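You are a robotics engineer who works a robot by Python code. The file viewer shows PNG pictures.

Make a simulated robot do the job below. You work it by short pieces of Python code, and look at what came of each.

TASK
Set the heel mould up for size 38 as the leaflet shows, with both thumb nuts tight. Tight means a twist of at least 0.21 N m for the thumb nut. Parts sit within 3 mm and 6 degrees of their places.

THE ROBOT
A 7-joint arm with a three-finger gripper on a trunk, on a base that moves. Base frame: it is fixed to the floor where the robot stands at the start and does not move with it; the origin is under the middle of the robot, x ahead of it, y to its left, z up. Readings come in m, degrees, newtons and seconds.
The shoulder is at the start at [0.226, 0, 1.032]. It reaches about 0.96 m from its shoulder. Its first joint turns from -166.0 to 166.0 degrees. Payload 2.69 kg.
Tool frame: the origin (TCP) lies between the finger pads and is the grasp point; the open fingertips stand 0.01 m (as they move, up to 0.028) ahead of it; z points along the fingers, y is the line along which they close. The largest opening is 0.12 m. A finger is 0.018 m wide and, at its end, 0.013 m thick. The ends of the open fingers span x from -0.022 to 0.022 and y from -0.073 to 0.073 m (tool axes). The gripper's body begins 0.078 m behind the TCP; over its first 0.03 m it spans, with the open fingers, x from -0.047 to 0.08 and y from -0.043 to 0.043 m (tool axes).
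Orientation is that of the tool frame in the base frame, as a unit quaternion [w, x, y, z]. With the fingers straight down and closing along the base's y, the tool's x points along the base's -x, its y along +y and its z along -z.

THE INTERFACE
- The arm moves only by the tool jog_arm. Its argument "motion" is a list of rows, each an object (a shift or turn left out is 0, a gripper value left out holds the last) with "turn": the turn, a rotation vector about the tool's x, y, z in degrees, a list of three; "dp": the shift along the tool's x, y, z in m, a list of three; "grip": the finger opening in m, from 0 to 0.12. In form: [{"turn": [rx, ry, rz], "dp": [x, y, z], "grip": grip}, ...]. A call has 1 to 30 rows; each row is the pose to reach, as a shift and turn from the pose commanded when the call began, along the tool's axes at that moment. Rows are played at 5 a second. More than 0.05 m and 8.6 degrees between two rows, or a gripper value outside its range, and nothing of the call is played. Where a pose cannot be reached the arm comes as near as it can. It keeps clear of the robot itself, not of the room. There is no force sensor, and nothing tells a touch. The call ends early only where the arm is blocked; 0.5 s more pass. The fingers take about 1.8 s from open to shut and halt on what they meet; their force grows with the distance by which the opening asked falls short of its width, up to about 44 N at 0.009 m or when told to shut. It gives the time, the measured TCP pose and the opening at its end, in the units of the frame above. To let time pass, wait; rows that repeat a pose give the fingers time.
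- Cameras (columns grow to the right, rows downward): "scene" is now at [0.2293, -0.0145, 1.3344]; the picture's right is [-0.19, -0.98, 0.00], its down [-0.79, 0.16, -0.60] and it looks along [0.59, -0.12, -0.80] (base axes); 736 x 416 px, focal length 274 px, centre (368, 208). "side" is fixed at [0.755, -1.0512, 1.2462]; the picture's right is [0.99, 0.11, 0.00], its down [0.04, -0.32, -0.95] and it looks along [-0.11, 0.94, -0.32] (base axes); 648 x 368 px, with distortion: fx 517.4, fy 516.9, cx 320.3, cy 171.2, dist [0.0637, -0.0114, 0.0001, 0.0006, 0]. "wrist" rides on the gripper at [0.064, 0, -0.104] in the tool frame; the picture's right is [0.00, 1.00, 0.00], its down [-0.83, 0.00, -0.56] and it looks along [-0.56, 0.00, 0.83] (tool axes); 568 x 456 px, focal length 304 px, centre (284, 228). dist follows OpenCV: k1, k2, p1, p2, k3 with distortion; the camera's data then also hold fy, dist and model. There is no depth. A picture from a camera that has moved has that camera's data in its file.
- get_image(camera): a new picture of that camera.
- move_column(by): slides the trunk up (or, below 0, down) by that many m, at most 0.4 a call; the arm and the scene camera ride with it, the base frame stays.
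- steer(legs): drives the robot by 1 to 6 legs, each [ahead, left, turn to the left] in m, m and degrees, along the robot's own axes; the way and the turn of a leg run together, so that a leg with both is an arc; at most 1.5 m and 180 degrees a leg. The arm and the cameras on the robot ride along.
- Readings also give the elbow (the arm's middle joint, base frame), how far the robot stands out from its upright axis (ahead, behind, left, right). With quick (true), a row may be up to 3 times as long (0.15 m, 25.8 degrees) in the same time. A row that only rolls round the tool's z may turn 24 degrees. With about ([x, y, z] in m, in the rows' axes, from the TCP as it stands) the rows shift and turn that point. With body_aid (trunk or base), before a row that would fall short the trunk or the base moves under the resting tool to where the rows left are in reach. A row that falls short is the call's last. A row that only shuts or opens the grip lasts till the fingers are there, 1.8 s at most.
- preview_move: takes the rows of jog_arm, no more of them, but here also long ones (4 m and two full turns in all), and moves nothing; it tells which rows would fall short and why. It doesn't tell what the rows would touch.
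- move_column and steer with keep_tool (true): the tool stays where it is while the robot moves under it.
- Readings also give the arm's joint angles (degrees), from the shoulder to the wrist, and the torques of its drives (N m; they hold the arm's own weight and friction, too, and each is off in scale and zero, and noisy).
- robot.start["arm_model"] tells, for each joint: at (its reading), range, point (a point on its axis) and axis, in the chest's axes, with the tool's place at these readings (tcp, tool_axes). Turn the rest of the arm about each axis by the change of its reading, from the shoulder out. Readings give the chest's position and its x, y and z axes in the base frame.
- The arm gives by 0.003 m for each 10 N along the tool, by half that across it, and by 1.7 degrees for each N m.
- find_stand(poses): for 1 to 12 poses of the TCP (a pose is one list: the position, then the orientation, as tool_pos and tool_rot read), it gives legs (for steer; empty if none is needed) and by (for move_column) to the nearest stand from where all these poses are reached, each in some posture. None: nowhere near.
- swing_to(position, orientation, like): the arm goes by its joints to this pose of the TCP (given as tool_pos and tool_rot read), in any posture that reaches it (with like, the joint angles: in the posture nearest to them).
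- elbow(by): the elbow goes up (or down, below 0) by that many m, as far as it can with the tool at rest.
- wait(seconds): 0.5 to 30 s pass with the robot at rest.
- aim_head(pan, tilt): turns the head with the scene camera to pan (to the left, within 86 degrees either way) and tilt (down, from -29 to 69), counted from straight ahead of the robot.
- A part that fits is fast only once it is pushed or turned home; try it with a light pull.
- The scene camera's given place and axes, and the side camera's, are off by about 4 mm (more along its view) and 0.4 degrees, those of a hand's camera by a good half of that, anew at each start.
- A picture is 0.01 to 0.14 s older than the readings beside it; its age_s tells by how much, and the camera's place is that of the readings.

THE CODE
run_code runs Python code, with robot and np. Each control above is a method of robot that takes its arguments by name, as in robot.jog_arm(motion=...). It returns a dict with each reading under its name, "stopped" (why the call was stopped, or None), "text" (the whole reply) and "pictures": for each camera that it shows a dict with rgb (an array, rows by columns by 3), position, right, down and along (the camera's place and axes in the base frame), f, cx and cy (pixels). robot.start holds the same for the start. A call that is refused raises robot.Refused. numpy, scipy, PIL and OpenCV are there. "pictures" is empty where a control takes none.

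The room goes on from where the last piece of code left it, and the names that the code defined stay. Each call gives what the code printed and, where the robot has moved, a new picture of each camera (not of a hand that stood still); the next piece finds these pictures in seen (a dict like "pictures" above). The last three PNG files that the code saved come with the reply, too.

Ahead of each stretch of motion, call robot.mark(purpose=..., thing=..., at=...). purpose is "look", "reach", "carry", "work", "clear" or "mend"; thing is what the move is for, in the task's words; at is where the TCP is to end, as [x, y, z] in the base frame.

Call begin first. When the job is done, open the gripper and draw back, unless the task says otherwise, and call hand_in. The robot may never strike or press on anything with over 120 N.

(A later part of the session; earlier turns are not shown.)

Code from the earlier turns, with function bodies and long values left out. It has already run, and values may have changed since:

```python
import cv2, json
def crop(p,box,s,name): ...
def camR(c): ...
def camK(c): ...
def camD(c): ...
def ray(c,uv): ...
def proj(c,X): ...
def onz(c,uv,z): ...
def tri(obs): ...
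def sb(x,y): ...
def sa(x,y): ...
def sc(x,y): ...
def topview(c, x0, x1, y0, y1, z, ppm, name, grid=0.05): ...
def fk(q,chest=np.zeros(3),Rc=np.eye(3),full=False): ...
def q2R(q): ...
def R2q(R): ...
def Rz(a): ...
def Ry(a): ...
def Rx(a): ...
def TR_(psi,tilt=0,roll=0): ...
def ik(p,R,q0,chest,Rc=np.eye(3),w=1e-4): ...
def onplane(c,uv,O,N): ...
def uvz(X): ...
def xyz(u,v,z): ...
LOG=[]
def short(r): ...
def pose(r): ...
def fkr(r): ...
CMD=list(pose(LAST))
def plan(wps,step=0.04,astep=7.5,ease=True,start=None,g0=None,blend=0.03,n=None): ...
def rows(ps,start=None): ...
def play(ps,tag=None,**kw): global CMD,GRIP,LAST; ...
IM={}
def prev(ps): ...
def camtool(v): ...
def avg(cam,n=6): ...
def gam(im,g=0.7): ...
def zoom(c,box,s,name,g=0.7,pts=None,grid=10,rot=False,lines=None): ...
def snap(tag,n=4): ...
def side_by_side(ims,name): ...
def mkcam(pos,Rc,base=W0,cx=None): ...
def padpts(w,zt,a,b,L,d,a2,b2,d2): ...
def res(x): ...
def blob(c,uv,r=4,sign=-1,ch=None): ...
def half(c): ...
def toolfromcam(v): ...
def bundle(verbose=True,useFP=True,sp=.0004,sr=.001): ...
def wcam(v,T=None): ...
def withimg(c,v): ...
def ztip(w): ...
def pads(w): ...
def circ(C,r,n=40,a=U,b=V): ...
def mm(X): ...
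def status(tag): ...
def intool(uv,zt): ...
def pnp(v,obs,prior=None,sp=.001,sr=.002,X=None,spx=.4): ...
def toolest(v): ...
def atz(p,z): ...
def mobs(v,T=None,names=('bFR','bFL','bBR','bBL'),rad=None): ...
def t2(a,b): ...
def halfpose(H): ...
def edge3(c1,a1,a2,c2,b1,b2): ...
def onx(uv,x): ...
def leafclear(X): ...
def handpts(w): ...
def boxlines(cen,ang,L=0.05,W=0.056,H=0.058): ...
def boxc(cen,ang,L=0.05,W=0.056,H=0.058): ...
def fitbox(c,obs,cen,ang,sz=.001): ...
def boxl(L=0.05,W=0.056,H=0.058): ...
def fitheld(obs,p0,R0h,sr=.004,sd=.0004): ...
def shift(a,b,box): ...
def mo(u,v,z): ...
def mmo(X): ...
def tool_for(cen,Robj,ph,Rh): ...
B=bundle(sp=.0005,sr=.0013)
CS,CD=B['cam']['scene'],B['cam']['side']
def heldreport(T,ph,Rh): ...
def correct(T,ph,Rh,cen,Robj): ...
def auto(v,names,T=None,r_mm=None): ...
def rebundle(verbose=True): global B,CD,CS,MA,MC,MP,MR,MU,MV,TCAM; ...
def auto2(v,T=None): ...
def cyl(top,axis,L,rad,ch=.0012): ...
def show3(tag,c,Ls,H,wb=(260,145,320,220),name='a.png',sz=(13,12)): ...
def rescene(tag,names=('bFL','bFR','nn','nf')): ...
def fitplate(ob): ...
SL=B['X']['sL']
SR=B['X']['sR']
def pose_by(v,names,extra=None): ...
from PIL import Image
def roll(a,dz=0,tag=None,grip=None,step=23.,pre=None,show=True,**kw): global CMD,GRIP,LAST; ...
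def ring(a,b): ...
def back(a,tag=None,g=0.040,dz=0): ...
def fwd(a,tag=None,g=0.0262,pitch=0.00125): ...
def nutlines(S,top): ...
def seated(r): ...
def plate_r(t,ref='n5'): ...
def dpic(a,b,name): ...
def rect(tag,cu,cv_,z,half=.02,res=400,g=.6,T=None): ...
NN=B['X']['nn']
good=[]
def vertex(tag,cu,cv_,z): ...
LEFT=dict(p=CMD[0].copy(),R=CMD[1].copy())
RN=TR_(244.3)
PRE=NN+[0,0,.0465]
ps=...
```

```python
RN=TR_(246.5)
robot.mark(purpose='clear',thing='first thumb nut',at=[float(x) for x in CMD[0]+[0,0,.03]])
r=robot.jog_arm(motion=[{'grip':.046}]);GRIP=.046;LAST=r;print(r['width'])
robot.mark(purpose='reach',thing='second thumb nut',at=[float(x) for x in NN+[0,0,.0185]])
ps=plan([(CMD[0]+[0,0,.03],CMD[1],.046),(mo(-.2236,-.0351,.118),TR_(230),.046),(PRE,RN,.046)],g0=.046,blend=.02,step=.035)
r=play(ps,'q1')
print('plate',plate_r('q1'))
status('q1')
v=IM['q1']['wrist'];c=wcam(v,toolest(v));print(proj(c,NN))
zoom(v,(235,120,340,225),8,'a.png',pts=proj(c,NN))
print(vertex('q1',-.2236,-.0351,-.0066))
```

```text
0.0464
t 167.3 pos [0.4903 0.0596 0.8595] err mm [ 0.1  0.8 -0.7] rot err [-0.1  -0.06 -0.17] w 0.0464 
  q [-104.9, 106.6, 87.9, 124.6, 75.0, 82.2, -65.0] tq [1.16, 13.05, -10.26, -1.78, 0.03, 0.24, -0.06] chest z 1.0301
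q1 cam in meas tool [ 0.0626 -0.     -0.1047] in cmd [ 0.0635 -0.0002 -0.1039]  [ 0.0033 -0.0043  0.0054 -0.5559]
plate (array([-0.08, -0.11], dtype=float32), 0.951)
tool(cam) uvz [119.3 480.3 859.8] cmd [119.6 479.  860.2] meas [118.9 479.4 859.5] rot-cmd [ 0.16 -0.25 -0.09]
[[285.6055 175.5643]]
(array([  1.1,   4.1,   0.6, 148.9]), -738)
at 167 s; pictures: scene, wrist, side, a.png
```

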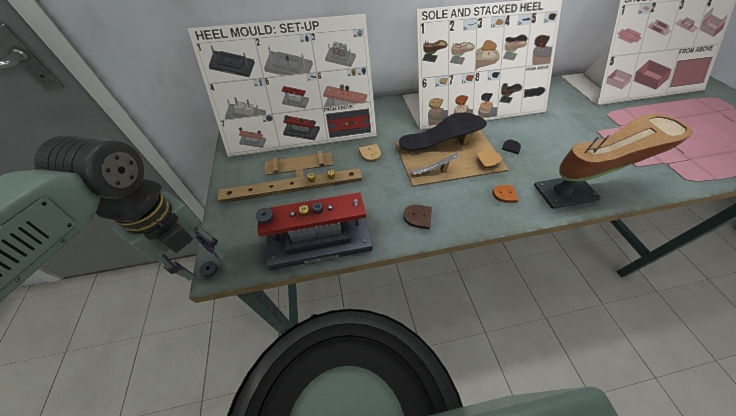

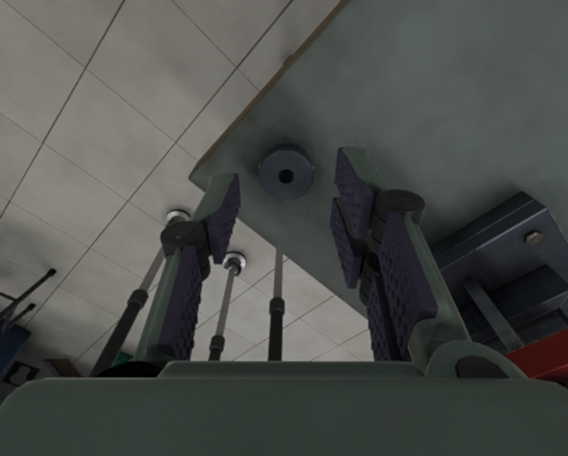

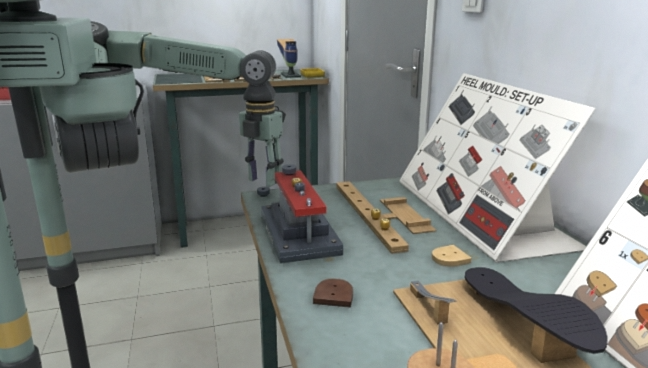

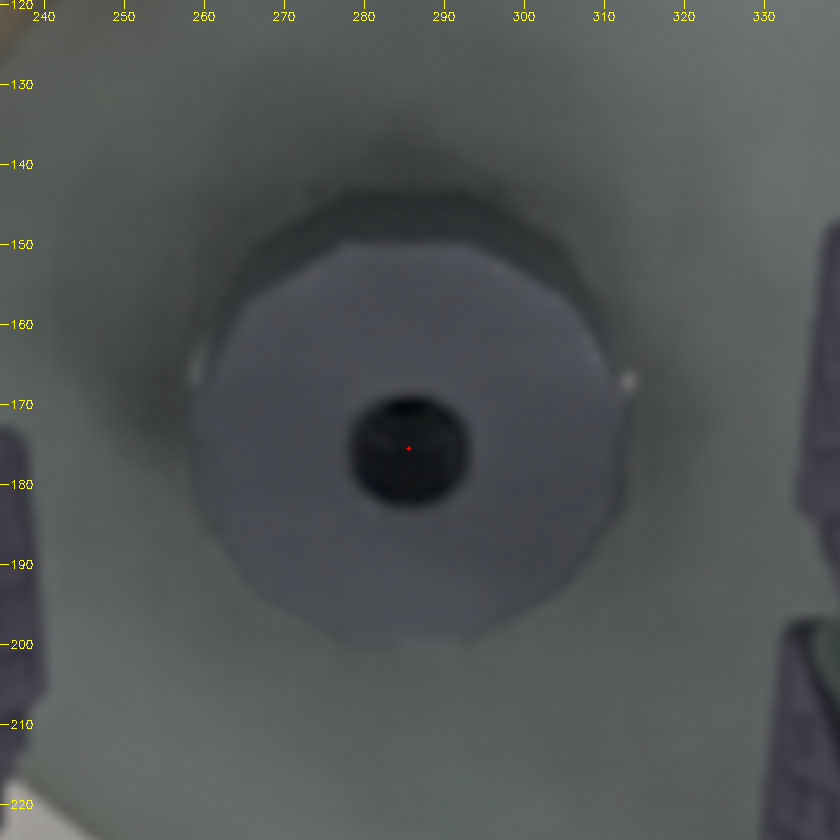

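```python
off=intool(np.array([285.7,176.0]),.0462);print('nut in tool',np.round(off*1e3,2))
off=np.ravel(off)
G=CMD[0]+CMD[1]@np.array([off[0],off[1],0]);G[2]=NN[2]+.0185
ps=plan([(G,RN,.046)],step=.012)
ps+=[(G,RN,.0235)]
r=play(ps,'q2')
side_by_side([zoom(IM[k]['wrist'],(235,140,340,240),6,None,pts=[(286.5,198.7)]) for k in('n7','q2')],'b.png')
```

```text
nut in tool [-0.93 -0.25 46.2 ]
t 169.2 pos [0.4894 0.0586 0.8334] err mm [-0.2  0.6  1.2] rot err [-0.13 -0.22  0.34] w 0.0302 
  q [-104.4, 105.0, 91.6, 125.5, 78.5, 80.0, -66.2] tq [1.76, 13.63, -10.14, -1.03, 0.01, 0.3, -0.12] chest z 1.0301
q2 cam in meas tool [ 0.0645  0.0011 -0.1028] in cmd [ 0.0651 -0.0001 -0.104 ]  [ 0.0106 -0.0025  0.008  -0.5558]
at 169 s; pictures: scene, wrist, side, b.png
```

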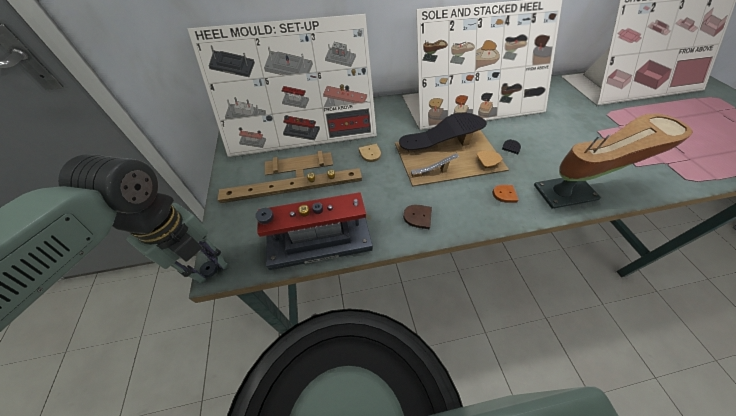

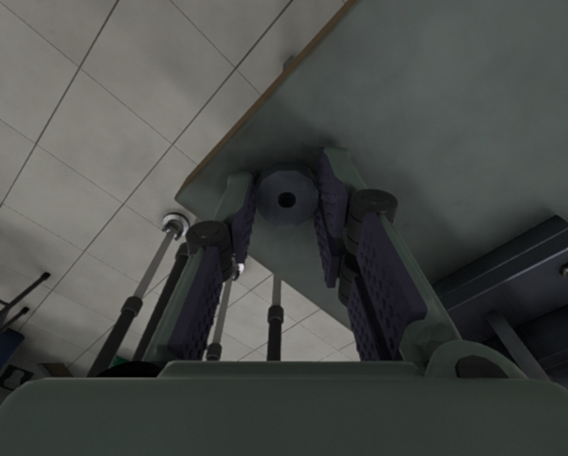

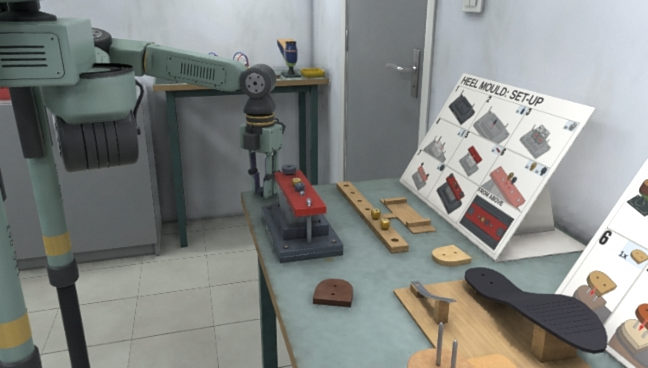

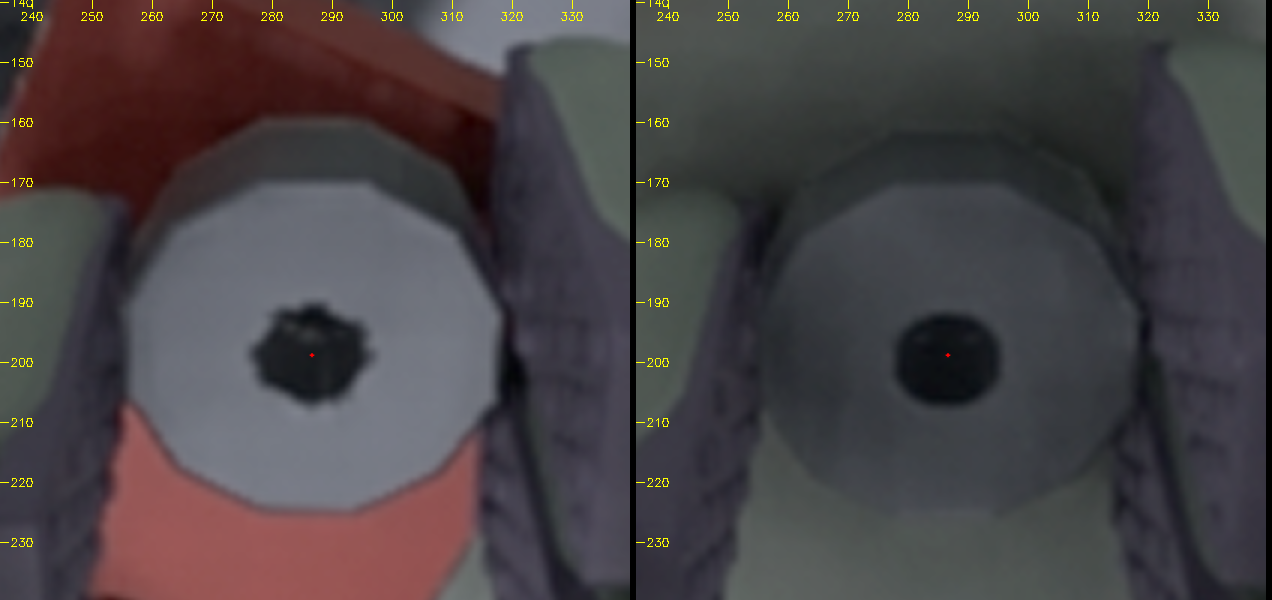

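```python
print(mmo(SR), mmo(LEFT['p']), mmo(SL))
RS2=TR_(288)
P1=SR+[0,0,.0395]
ps=plan([(CMD[0]+[0,0,.075],RN),(mo(-.175,-.028,.15),TR_(255)),(mo(.07,0,.15),TR_(285)),(P1+[0,0,.014],RS2),(P1,RS2)],blend=.025,step=.04)
for p,R,g in ps: print(mmo(p),round(np.degrees(np.arctan2(-R[1,0],-R[0,0]))%360,1))
pv=prev(ps)
if 'every row is in reach' in pv['text']:
    robot.mark(purpose='carry',thing='second thumb nut',at=[float(x) for x in SR+[0,0,.0285]])
    r=play(ps,'q3');status('q3');print(r["joints allow a turn about the tool's z of"])
```

```text
[85.9  0.2 84.9] [-85.7   0.3 107.1] [-85.8   0.2  84.6]
[-223.3  -36.    32.6] 246.5
[-222.5  -35.9   70.2] 246.5
[-210.   -33.8  103.7] 248.8
[-187.2  -30.1  133.2] 252.8
[-157.4  -26.   149.1] 257.1
[-120.3  -21.7  150. ] 261.7
[-82.7 -17.4 150. ] 266.3
[-45.1 -13.1 150. ] 270.9
[ -7.5  -8.9 150. ] 275.5
[ 30.1  -4.6 150. ] 280.1
[ 66.3  -0.9 146.2] 284.7
[ 84.2   0.2 134.9] 288.0
[ 85.9   0.2 124.4] 288.0
13 every row is in reach
t 172.2 pos [ 0.6367 -0.2166  0.9449] err mm [0.9 0.3 0. ] rot err [ 0.03 -0.16 -0.18] w 0.0302 
  q [-62.1, 111.3, 73.2, 129.7, 63.3, 88.4, -157.9] tq [1.45, 11.48, -9.8, -3.26, 0.01, 0.25, -0.02] chest z 1.0327
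q3 cam in meas tool [ 0.0632  0.0003 -0.1024] in cmd [ 0.0632  0.0012 -0.1024]  [ 0.0021 -0.0028  0.0035 -0.5576]
tool(cam) uvz [428.5 518.9 943.1] cmd [429.  516.9 944.9] meas [429.1 517.9 944.9] rot-cmd [ 0.19 -0.19 -0.15]
[340.0, -20.0]
at 172 s; pictures: scene, wrist, side
```

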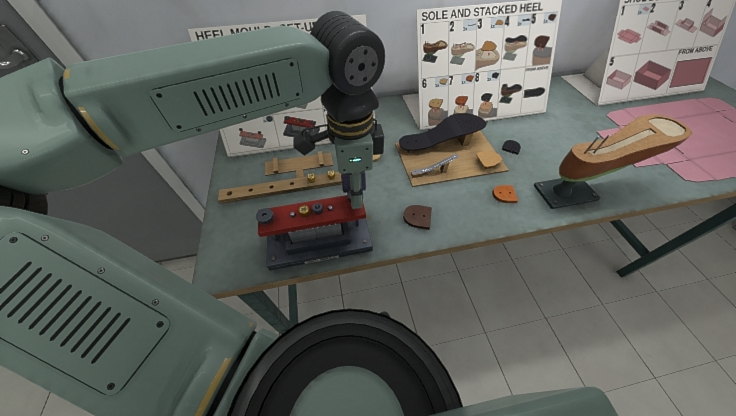

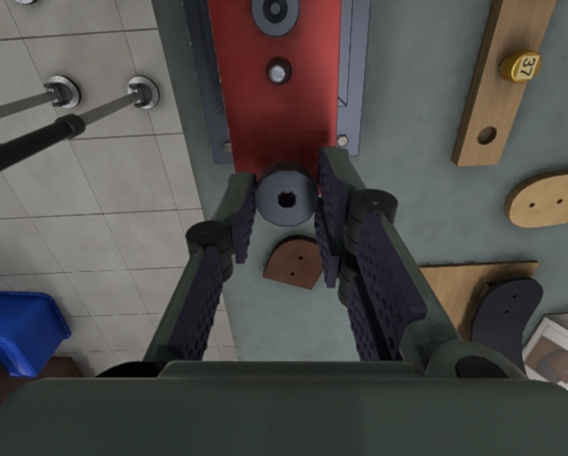

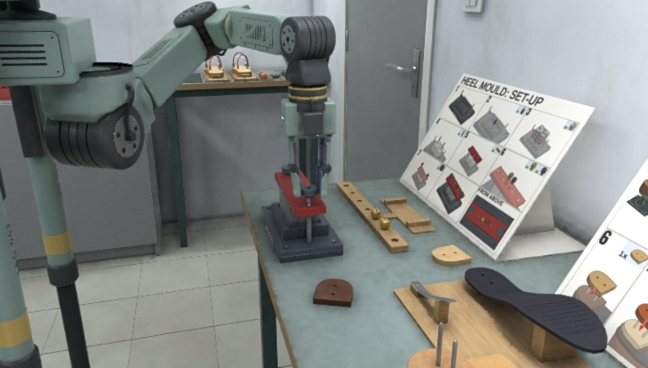

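```python
v=IM['q3']['wrist']
print({k:mmo(x) for k,x in B['X'].items() if k[0] in 'bh' or k in('rh',)})
o=auto(v,['bBR','bFR','rh']);print(o)
c=wcam(v,toolest(v))
print({k:np.round(proj(c,B['X'][k])[0],1) for k in('bBR','bFR','rh')})
def plines(): 
    return [np.array([mo(-.105,-.03,.0728),mo(.105,-.03,.0728),mo(.105,.03,.0728),mo(-.105,.03,.0728)])]
side_by_side([zoom(v,(200,50,370,230),5,None,pts=[proj(c,x)[0] for x in(B['X']['bBR'],B['X']['bFR'],mo(.036,0,.0795),SR)])],'a.png')
T=toolest(v)
nt=T[0]+T[1]@np.array([0,0,.0185]);nm=mmo(nt)/1e3;print('nut top',mmo(nt))
L=nutlines((nm[0],nm[1]),nm[2])[:3]
side_by_side([zoom(IM['q3']['side'],(292,178,326,212),18,None),zoom(IM['q3']['side'],(292,178,326,212),18,None,lines=[proj(CD,l) for l in L],pts=proj(CD,SR))],'b.png')
```

```text
{'bBL': array([-93.9,  44. ,   2. ]), 'bBR': array([94. , 44. ,  2.2]), 'bFL': array([-93.8, -44.1,   2.1]), 'bFR': array([ 94.1, -43.8,   2.2]), 'be1': array([168.9, 224. , -11.7]), 'be2': array([166.3, 248. , -11.6]), 'br1': array([219.4,   9.7, -11.7]), 'br2': array([241.4,   0.1, -11.6]), 'h1': array([-115.8,  239.9,    5.4]), 'h2': array([-66. , 239.8,   5.5]), 'h3': array([-43. , 239.8,   5.6]), 'h4': array([-16.8, 239.9,   5.7]), 'h5': array([  6.1, 239.9,   5.8]), 'h6': array([ 56.1, 239.8,   5.7]), 'hL': array([-35.9,  -0.3,  60.1]), 'hR': array([36.7,  0.3, 60.8]), 'rh': array([-200.3,  160.4,   -9. ])}
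{'bBR': (np.float64(341.37), np.float64(140.77)), 'bFR': (np.float64(228.61), np.float64(147.16))}
{'bBR': array([341.9, 140.4]), 'bFR': array([227.8, 147. ]), 'rh': array([  881.6, -1111. ])}
nut top [ 85.8   1.2 105.4]
at 172 s; pictures: a.png, b.png
```

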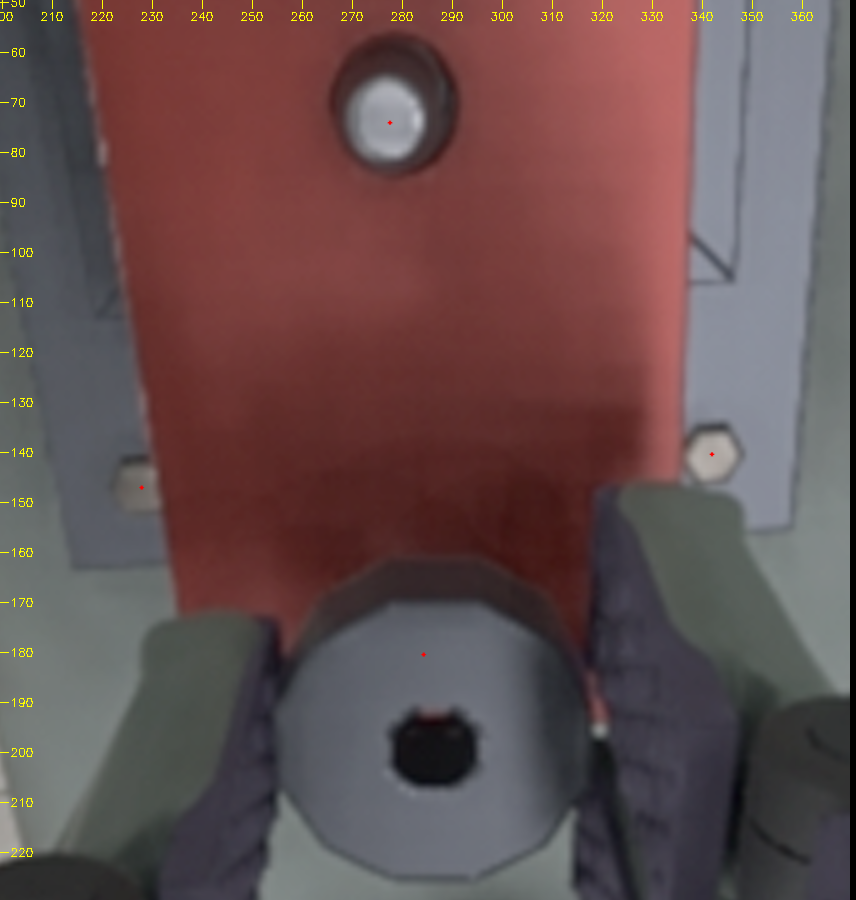

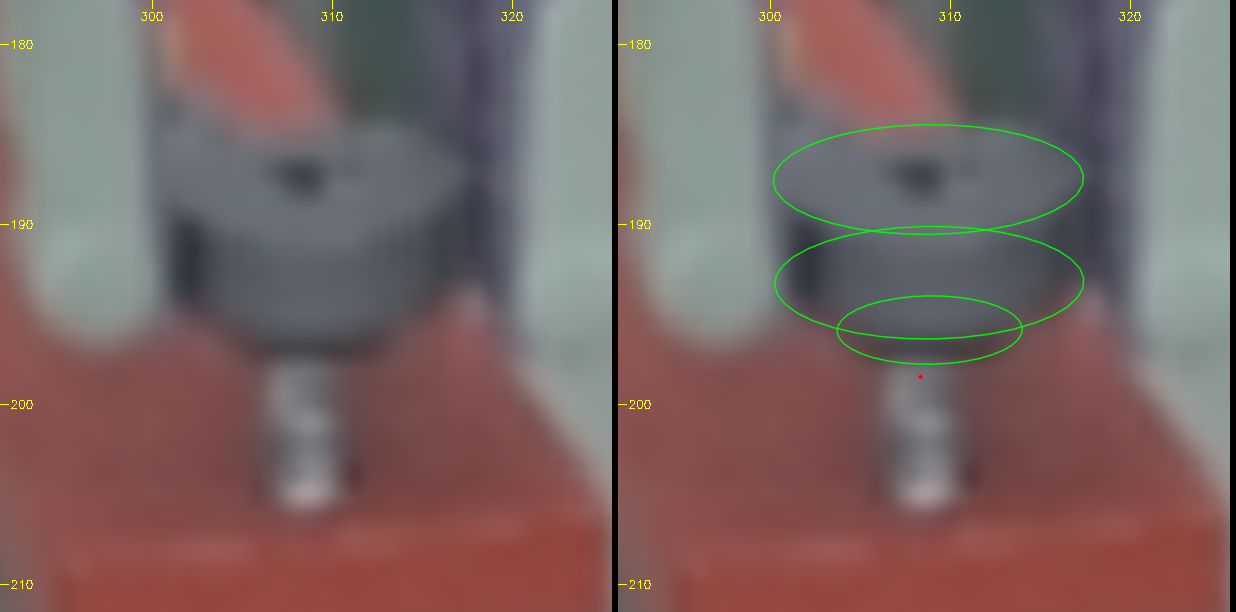

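```python
dv=mo(-.0001,-.0007,0)-mo(0,0,0)
Pa=CMD[0]+dv
ps=[(Pa-[0,0,z],RS2,GRIP) for z in(.002,.005,.008,.0105,.0125)]
r=play(ps,'q4');status('q4')
print('nut shift',shift(IM['q3']['wrist'],IM['q4']['wrist'],(265,175,310,220)))
print('ring',shift(IM['q3']['side'],IM['q4']['side'],(294,80,324,108)))
L=nutlines((.0859,.0002),.0949)
side_by_side([zoom(IM['q4']['side'],(292,178,326,212),18,None),zoom(IM['q4']['side'],(292,178,326,212),18,None,lines=[proj(CD,l) for l in L])],'a.png')
side_by_side([zoom(IM[k]['wrist'],(235,140,340,240),6,None) for k in('q3','q4')],'b.png')
```

```text
t 173.4 pos [ 0.6358 -0.2174  0.9338] err mm [ 0.7 -0.4  1.4] rot err [ 0.05 -0.32 -0.18] w 0.0302 
  q [-62.1, 110.9, 74.5, 130.8, 64.6, 87.3, -158.4] tq [1.57, 10.87, -7.84, -1.99, -0.2, 0.46, -0.1] chest z 1.0328
q4 cam in meas tool [ 0.0646 -0.0004 -0.1043] in cmd [ 0.0641 -0.0002 -0.1056]  [ 0.0022 -0.0045  0.0049 -0.5582]
tool(cam) uvz [427.5 517.1 933.9] cmd [428.9 516.2 932.4] meas [429.5 516.8 933.8] rot-cmd [ 0.29 -0.25 -0.15]
nut shift (array([-0.01, -0.07], dtype=float32), 0.993)
ring None
at 173 s; pictures: scene, wrist, side, a.png, b.png
```

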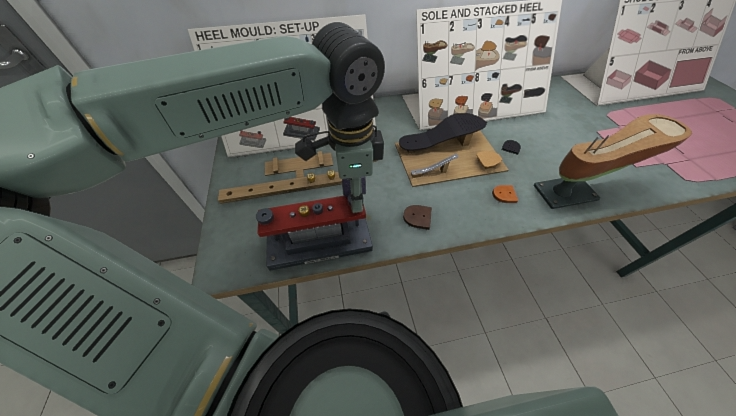

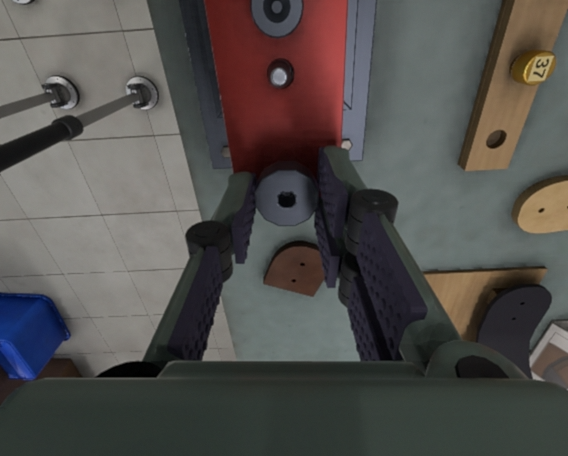

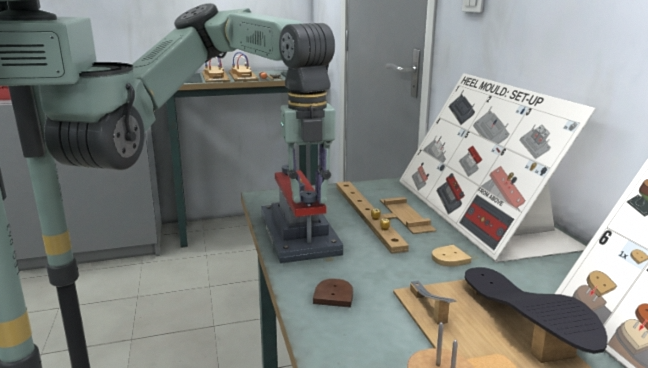

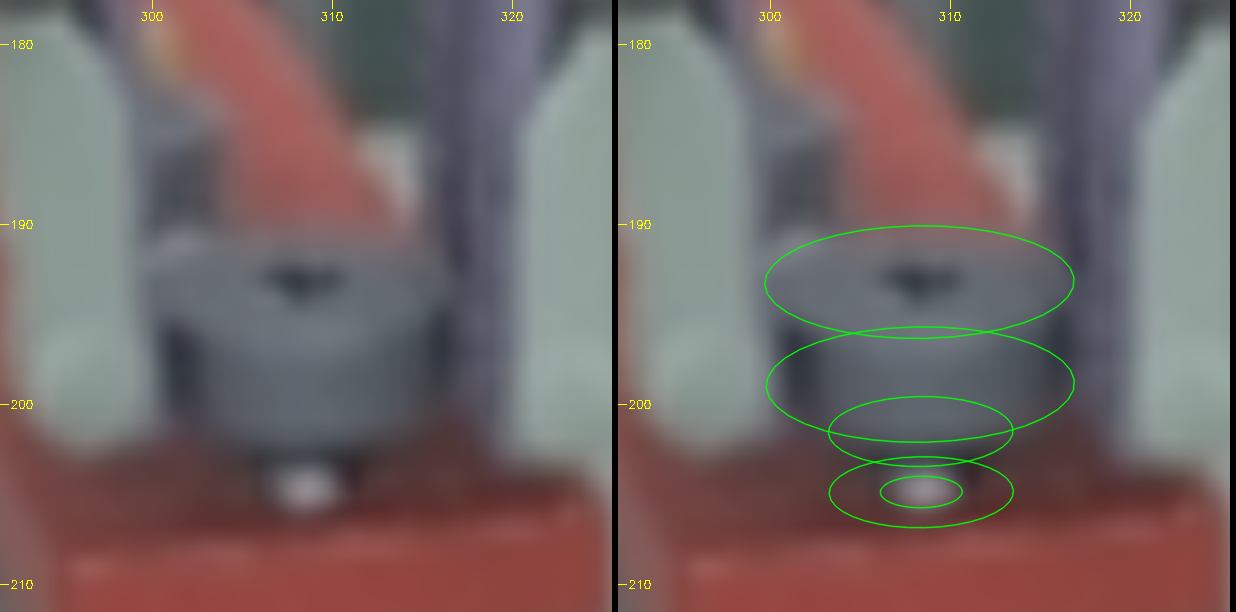

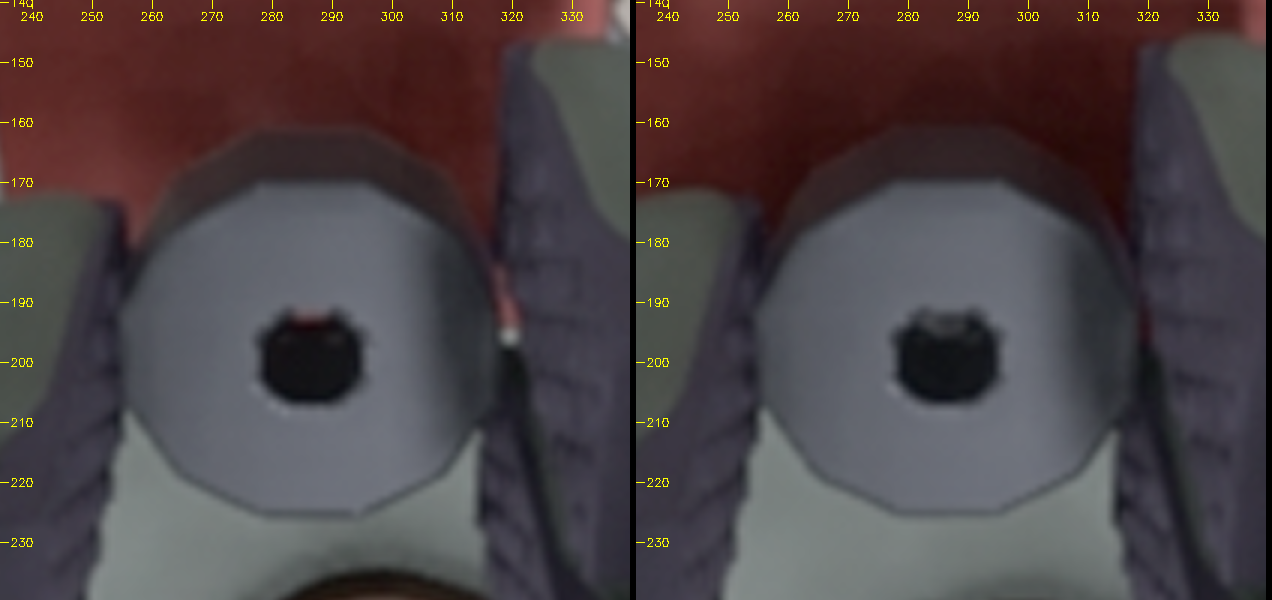

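```python
robot.mark(purpose='work',thing='second thumb nut',at=[float(x) for x in CMD[0]-[0,0,.005]])
r=roll(326,dz=.0005,tag='q5');TOT=326
def ringR(a,b): return shift(IM[a]['side'],IM[b]['side'],(295,96,322,110))
print('ring',ringR('q4','q5'))
side_by_side([zoom(IM[t]['side'],(280,75,340,125),9,None) for t in('q4','q5')],'a.png')
side_by_side([zoom(IM[k]['wrist'],(235,140,340,240),6,None) for k in('q4','q5')],'b.png')
```

```text
t 176.8 mo [ 86.   -0.2 111. ] err mm [ 0.4 -0.1 -0.5] rot err [-0.04 -0.11 -0.28] w 0.0302 
  q [-57.7, 98.1, 69.3, 130.5, 70.2, 100.0, 162.6] tq [0.99, 12.58, -8.8, -1.1, -0.38, 1.37, -0.08]
q5 cam in meas tool [ 0.0628 -0.0013 -0.1059] in cmd [ 0.0626 -0.0009 -0.1053]  [ 0.0019 -0.0026  0.0033 -0.5572]
ring (array([0.06, 0.8 ], dtype=float32), 0.963)
at 177 s; pictures: scene, wrist, side, a.png, b.png
```

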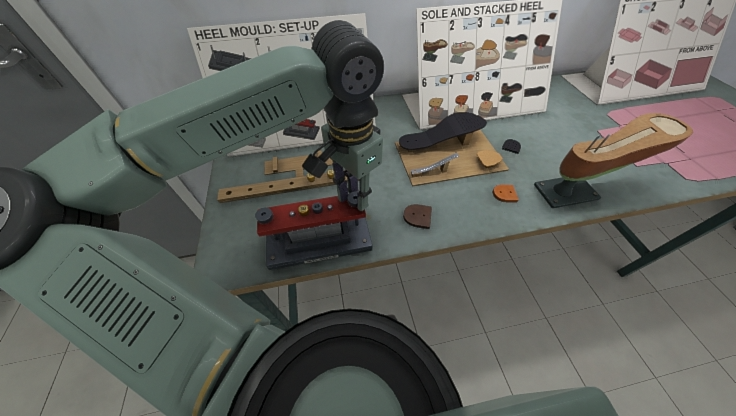

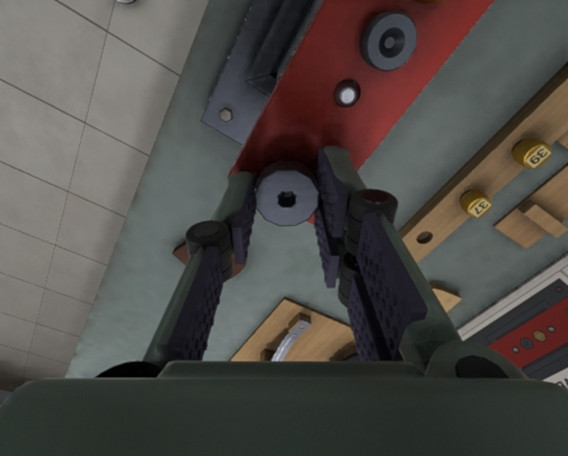

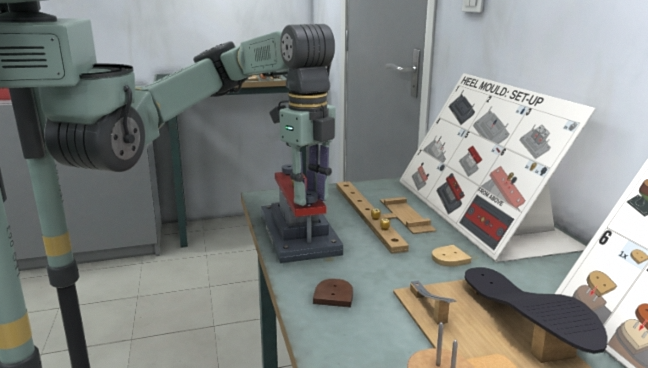

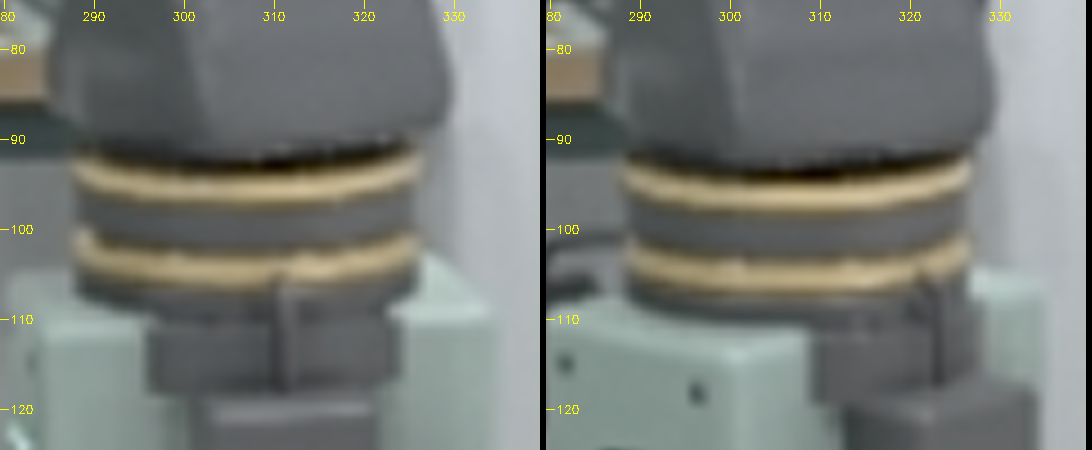

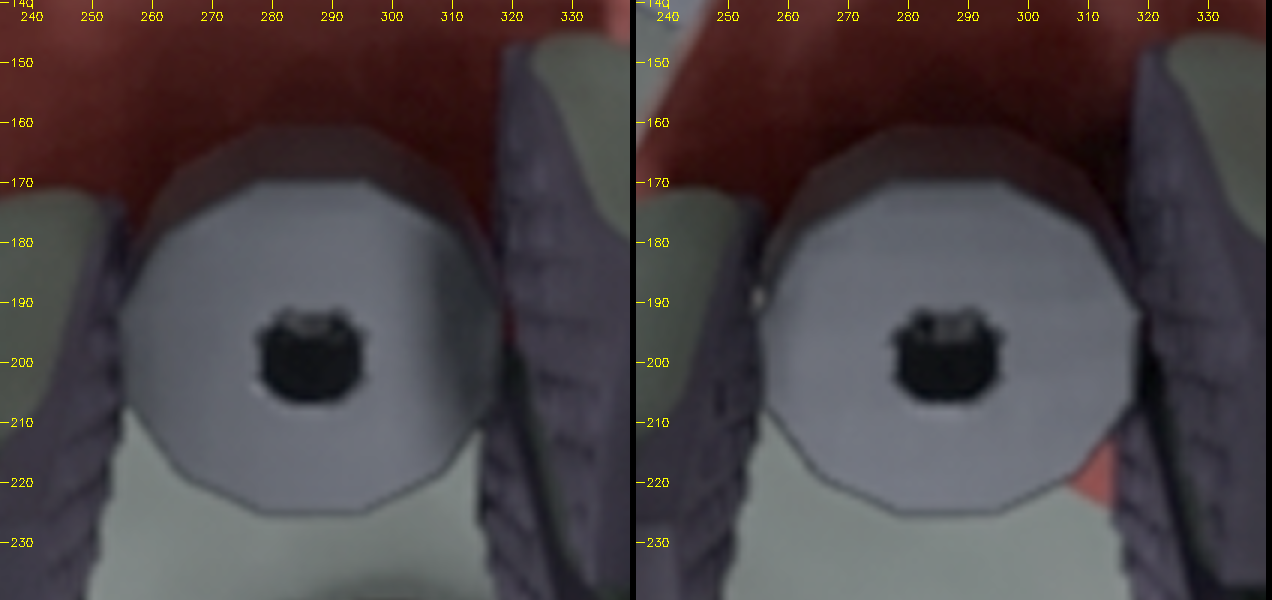

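```python
r=back(330,'q6')
for i in range(3):
    r=fwd(330,f'q7{i}');TOT+=330
    if seated(r): print('resistance');break
    r=back(330,f'q8{i}')
t=f'q8{i}';print(TOT)
if t in IM:
    for k in('q80','q81','q82'): print(k,'nut side',shift(IM['q6']['side'],IM[k]['side'],(302,188,315,200)))
    L=nutlines((.0859,.0002),.0903)
    side_by_side([zoom(IM['q6']['side'],(292,184,326,218),13,None),zoom(IM[t]['side'],(292,184,326,218),13,None),zoom(IM[t]['side'],(292,184,326,218),13,None,lines=[proj(CD,l) for l in L])],'a.png')
    side_by_side([zoom(IM[k]['wrist'],(235,140,340,240),6,None) for k in('n141',t)],'b.png')
```

```text
t 180.9 mo [ 86.4  -1.8 111.6] err mm [-1.  -1.   0.1] rot err [ 0.13 -0.22  0.43] w 0.0405 
  q [-62.4, 112.5, 75.5, 130.9, 64.0, 85.7, -162.3] tq [1.34, 11.72, -8.88, -2.84, -0.04, 0.26, -0.07]
q6 cam in meas tool [ 0.0629  0.0014 -0.1043] in cmd [ 0.0624 -0.0008 -0.1044]  [ 0.0132 -0.0035  0.0102 -0.5543]
t 184.9 mo [ 86.4  -0.2 110.6] err mm [ 0.5 -0.5  0.3] rot err [-0.07  0.15  0.08] w 0.03 
  q [-56.7, 95.4, 68.4, 130.5, 71.3, 102.6, 161.4] tq [2.17, 12.66, -9.31, -1.75, 0.06, 0.53, -0.05]
q70 cam in meas tool [ 0.0632 -0.0005 -0.1036] in cmd [ 0.0624 -0.0004 -0.104 ]  [ 0.0083  0.0023  0.0027 -0.556 ]
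t 189.0 mo [ 86.3  -0.5 110.6] err mm [ 0.2 -0.5  0.3] rot err [ 0.03 -0.16  0.33] w 0.0399 
  q [-62.7, 113.3, 76.1, 131.0, 63.7, 84.7, -161.8] tq [1.35, 11.24, -9.19, -2.87, -0.07, 0.43, -0.09]
q80 cam in meas tool [ 0.0644  0.0005 -0.1031] in cmd [ 0.064  -0.0002 -0.1034]  [ 0.0096 -0.0024  0.0074 -0.5551]
t 193.1 mo [ 85.8  -0.2 109.5] err mm [0.3 0.1 0.3] rot err [-0.11  0.04 -0.28] w 0.03 
  q [-57.3, 95.9, 69.0, 130.9, 71.5, 101.5, 162.0] tq [1.95, 12.54, -9.48, -0.69, -0.62, 0.75, -0.05]
q71 cam in meas tool [ 0.0629 -0.0002 -0.1037] in cmd [ 0.0629  0.0005 -0.104 ]  [ 0.0012  0.0015 -0.0005 -0.5588]
t 197.1 mo [ 85.9  -0.7 109.1] err mm [-0.1 -0.2 -0.1] rot err [0.16 0.03 0.27] w 0.0397 
  q [-62.9, 114.2, 76.3, 131.0, 63.2, 84.0, -161.4] tq [1.1, 11.53, -9.08, -3.18, -0.01, 0.24, -0.09]
q81 cam in meas tool [ 0.0639 -0.0003 -0.1035] in cmd [ 0.0635 -0.0008 -0.1036]  [ 0.0103 -0.0042  0.0091 -0.5536]
t 201.1 mo [ 86.3  -0.8 107.8] err mm [-0.1 -0.6 -0.2] rot err [ 0.04  0.11 -0.07] w 0.0301 
  q [-57.4, 96.9, 69.4, 130.8, 71.1, 100.8, 162.0] tq [2.24, 12.73, -9.71, -2.07, 0.04, 0.34, -0.07]
q72 cam in meas tool [ 0.063   0.0004 -0.1034] in cmd [ 0.0625  0.0001 -0.1033]  [ 0.0046 -0.0006  0.003  -0.5543]
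t 205.2 mo [ 86.1  -1.9 107.9] err mm [-1.2 -0.8 -0.1] rot err [ 0.09 -0.06  0.17] w 0.0398 
  q [-62.0, 110.7, 75.1, 131.0, 64.9, 87.2, -162.7] tq [1.9, 11.2, -8.94, -3.18, 0.11, 0.27, -0.09]
q82 cam in meas tool [ 0.0638  0.0018 -0.1037] in cmd [ 0.0634  0.0001 -0.1037]  [ 0.0073 -0.0001  0.0041 -0.555 ]
1316
q80 nut side (array([0.09, 0.41], dtype=float32), 0.838)
q81 nut side (array([0.19, 0.79], dtype=float32), 0.714)
q82 nut side (array([0.13, 0.71], dtype=float32), 0.605)
at 205 s; pictures: scene, wrist, side, a.png, b.png
```

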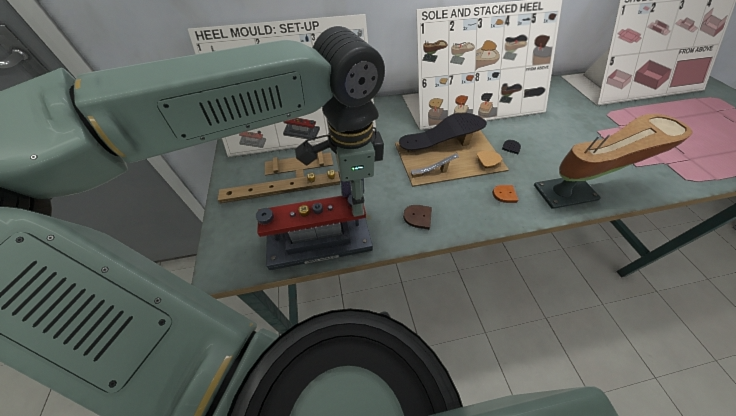

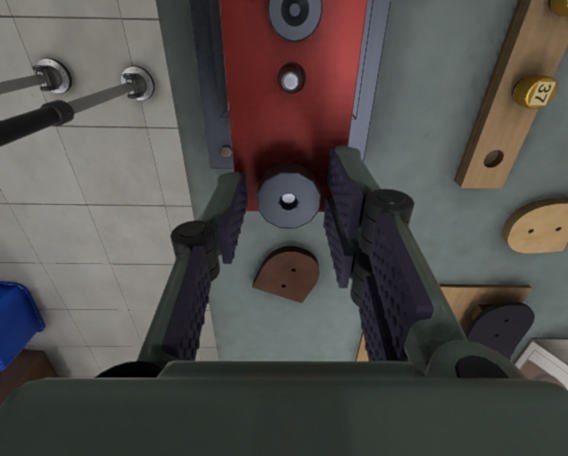

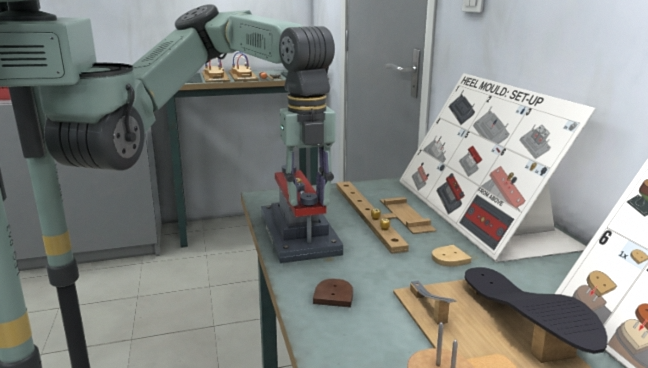

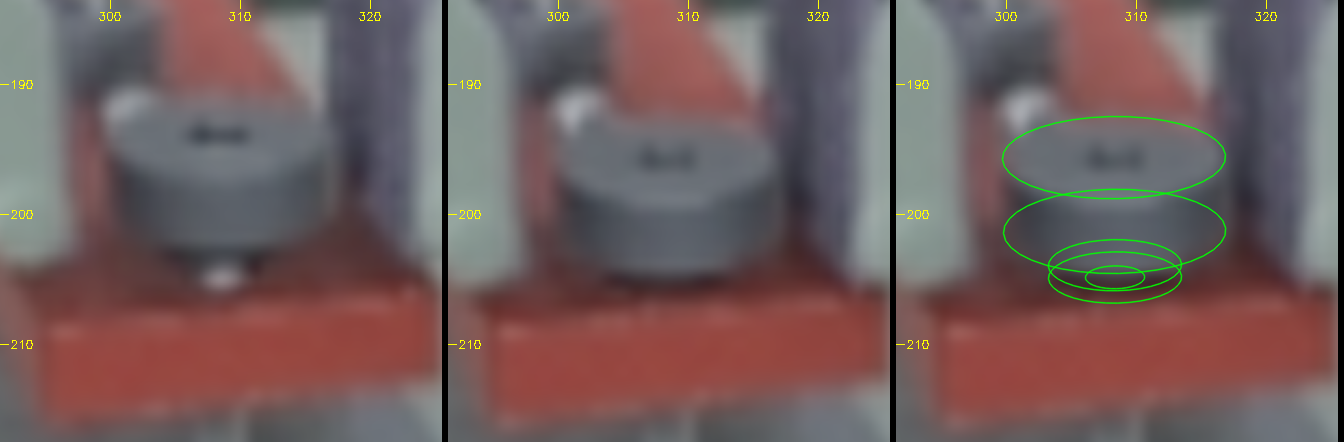

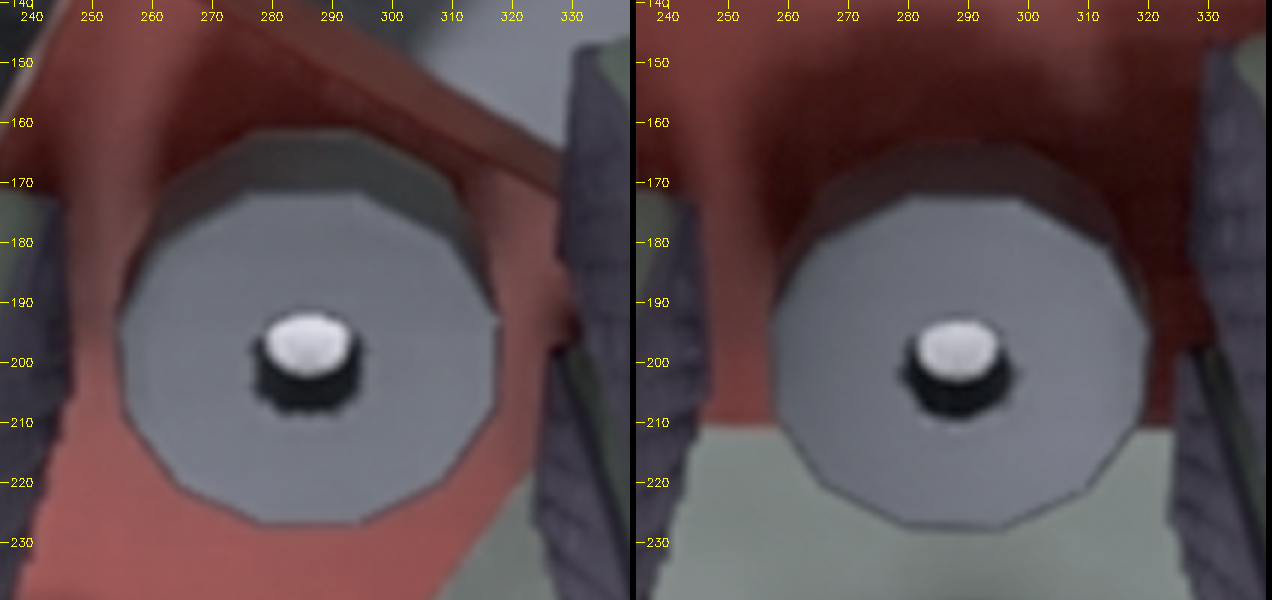

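```python
Z7=np.mean([l[2]['joint torques'][6] for l in LOG[-22:]]);print('j7 zero',Z7,np.std([l[2]['joint torques'][6] for l in LOG[-22:]]))
def tw(r): return round(r['joint torques'][6]-Z7,2)
r=fwd(128,g=.0235);A=128;print(A,'twist',tw(r))
while tw(r)<.1 and A<200 and not r['stopped']:
    r=roll(15,dz=.00005);A+=15;print(A,'twist',tw(r))
snap('q9');print('plate',plate_r('q9'))
side_by_side([zoom(IM[k]['wrist'],(235,140,340,240),6,None) for k in('q72','q9')],'b.png')
dpic('n141','q9','c.png')
```

```text
j7 zero -0.07500000000000001 0.031297690882003654
t 207.6 mo [ 85.5   1.1 106.9] err mm [ 1.4  0.9 -0.7] rot err [-0.26 -0.2   0.13] w 0.03 
  q [-58.6, 99.7, 71.1, 130.9, 70.2, 97.3, -39.0] tq [2.04, 12.62, -9.24, -0.83, -0.69, 0.71, 0.06]
128 twist 0.14
q9 cam in meas tool [ 0.0648  0.0011 -0.1053] in cmd [ 0.0654 -0.0007 -0.1049]  [ 0.0063 -0.0015  0.0047 -0.5532]
plate (array([ 0.17, -0.12], dtype=float32), 0.419)
at 208 s; pictures: scene, wrist, side, b.png, c.png
```

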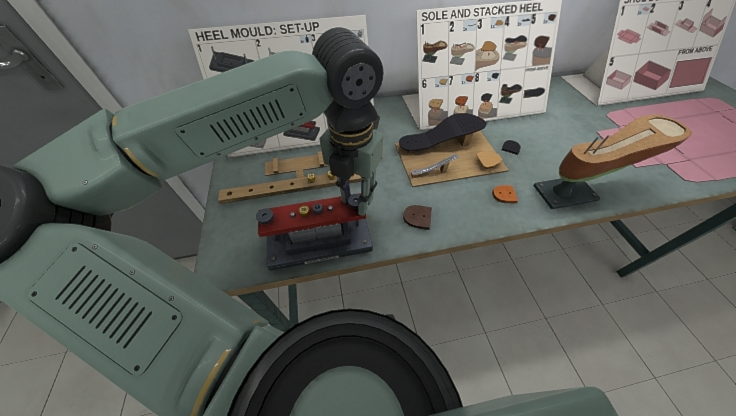

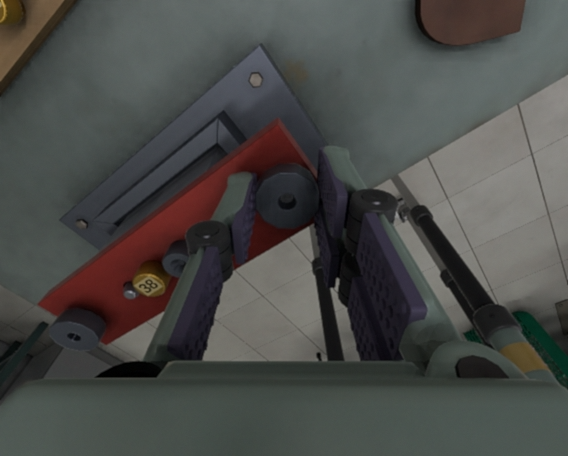

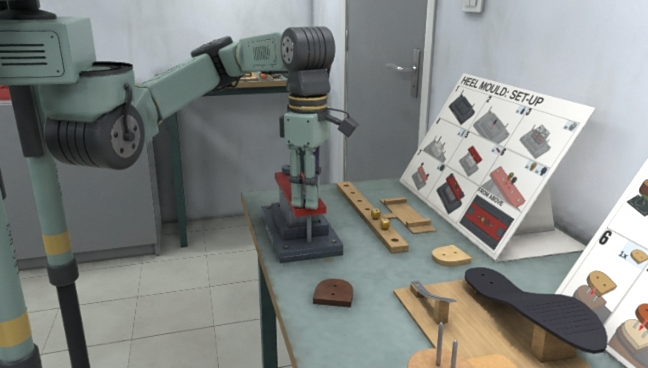

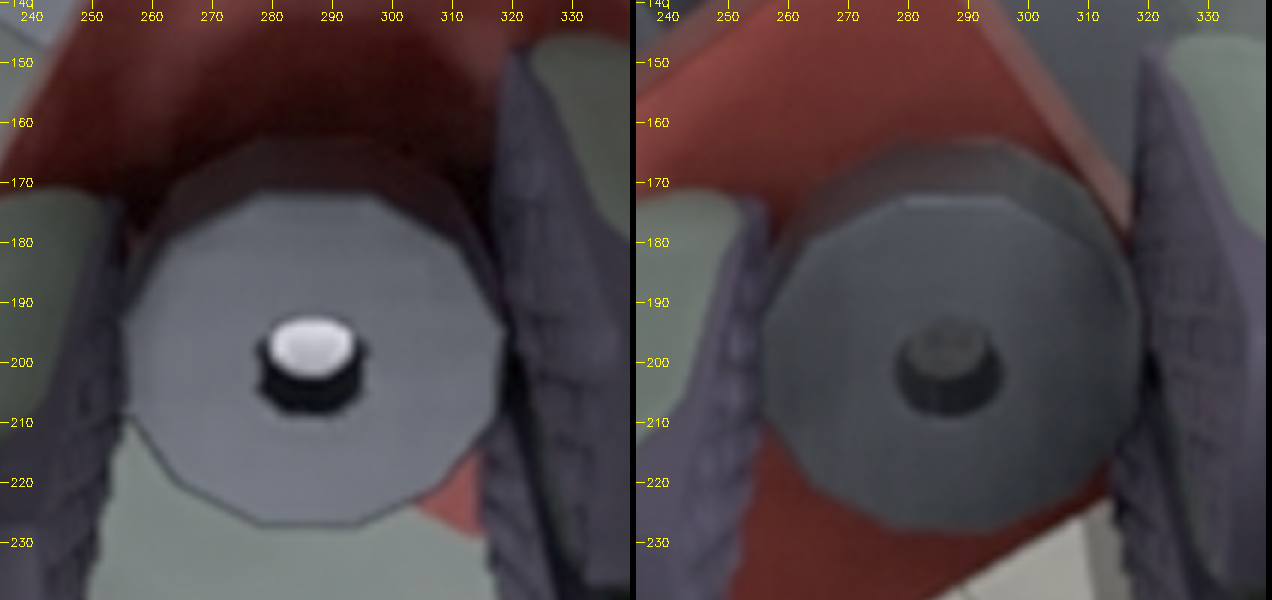

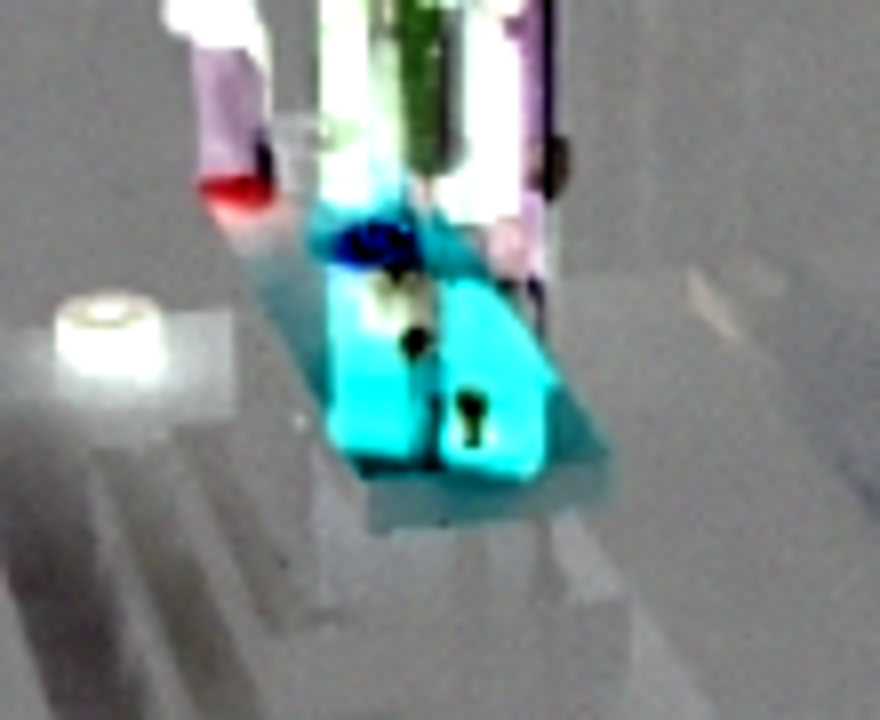

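```python
H=[(A,tw(r))]
for k in range(4):
    r=roll(8);A+=8;H.append((A,tw(r)));print(A,'twist',tw(r))
    if tw(r)>.36 or r['stopped']: break
snap('q10');print(H)
side_by_side([zoom(IM[k]['wrist'],(235,140,340,240),6,None) for k in('q9','q10')],'b.png')
```

```text
t 208.1 mo [ 85.5   1.  106.8] err mm [ 1.3  0.8 -0.8] rot err [-0.07 -0.34  0.23] w 0.03 
  q [-58.3, 98.7, 70.6, 131.0, 70.7, 98.2, -31.5] tq [1.0, 12.52, -8.88, -1.1, -0.2, 1.4, 0.07]
136 twist 0.15
t 208.6 mo [ 85.5   0.8 106.8] err mm [ 1.1  0.7 -0.8] rot err [-0.09 -0.33  0.2 ] w 0.03 
  q [-58.5, 99.0, 71.3, 131.3, 71.0, 97.4, -23.2] tq [0.68, 13.7, -9.19, -1.34, -0.23, 1.34, 0.08]
144 twist 0.16
t 209.2 mo [ 85.6   0.8 106.7] err mm [ 1.1  0.6 -0.9] rot err [-0.23 -0.28  0.23] w 0.03 
  q [-58.2, 98.0, 70.9, 131.3, 71.4, 98.4, -15.6] tq [1.27, 12.27, -9.19, -1.61, -0.46, 1.41, 0.09]
152 twist 0.16
t 209.8 mo [ 85.6   0.7 106.7] err mm [ 1.   0.6 -0.9] rot err [-0.29 -0.37  0.2 ] w 0.03 
  q [-59.0, 100.4, 71.5, 131.2, 70.1, 96.3, -6.7] tq [0.51, 12.45, -9.11, -0.87, -0.42, 1.18, 0.09]
160 twist 0.16
q10 cam in meas tool [ 0.0657 -0.0007 -0.1042] in cmd [ 0.0651 -0.0019 -0.1038]  [ 0.0089  0.0013  0.0038 -0.55  ]
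[(128, np.float64(0.14)), (136, np.float64(0.15)), (144, np.float64(0.16)), (152, np.float64(0.16)), (160, np.float64(0.16))]
at 210 s; pictures: scene, wrist, side, b.png
```

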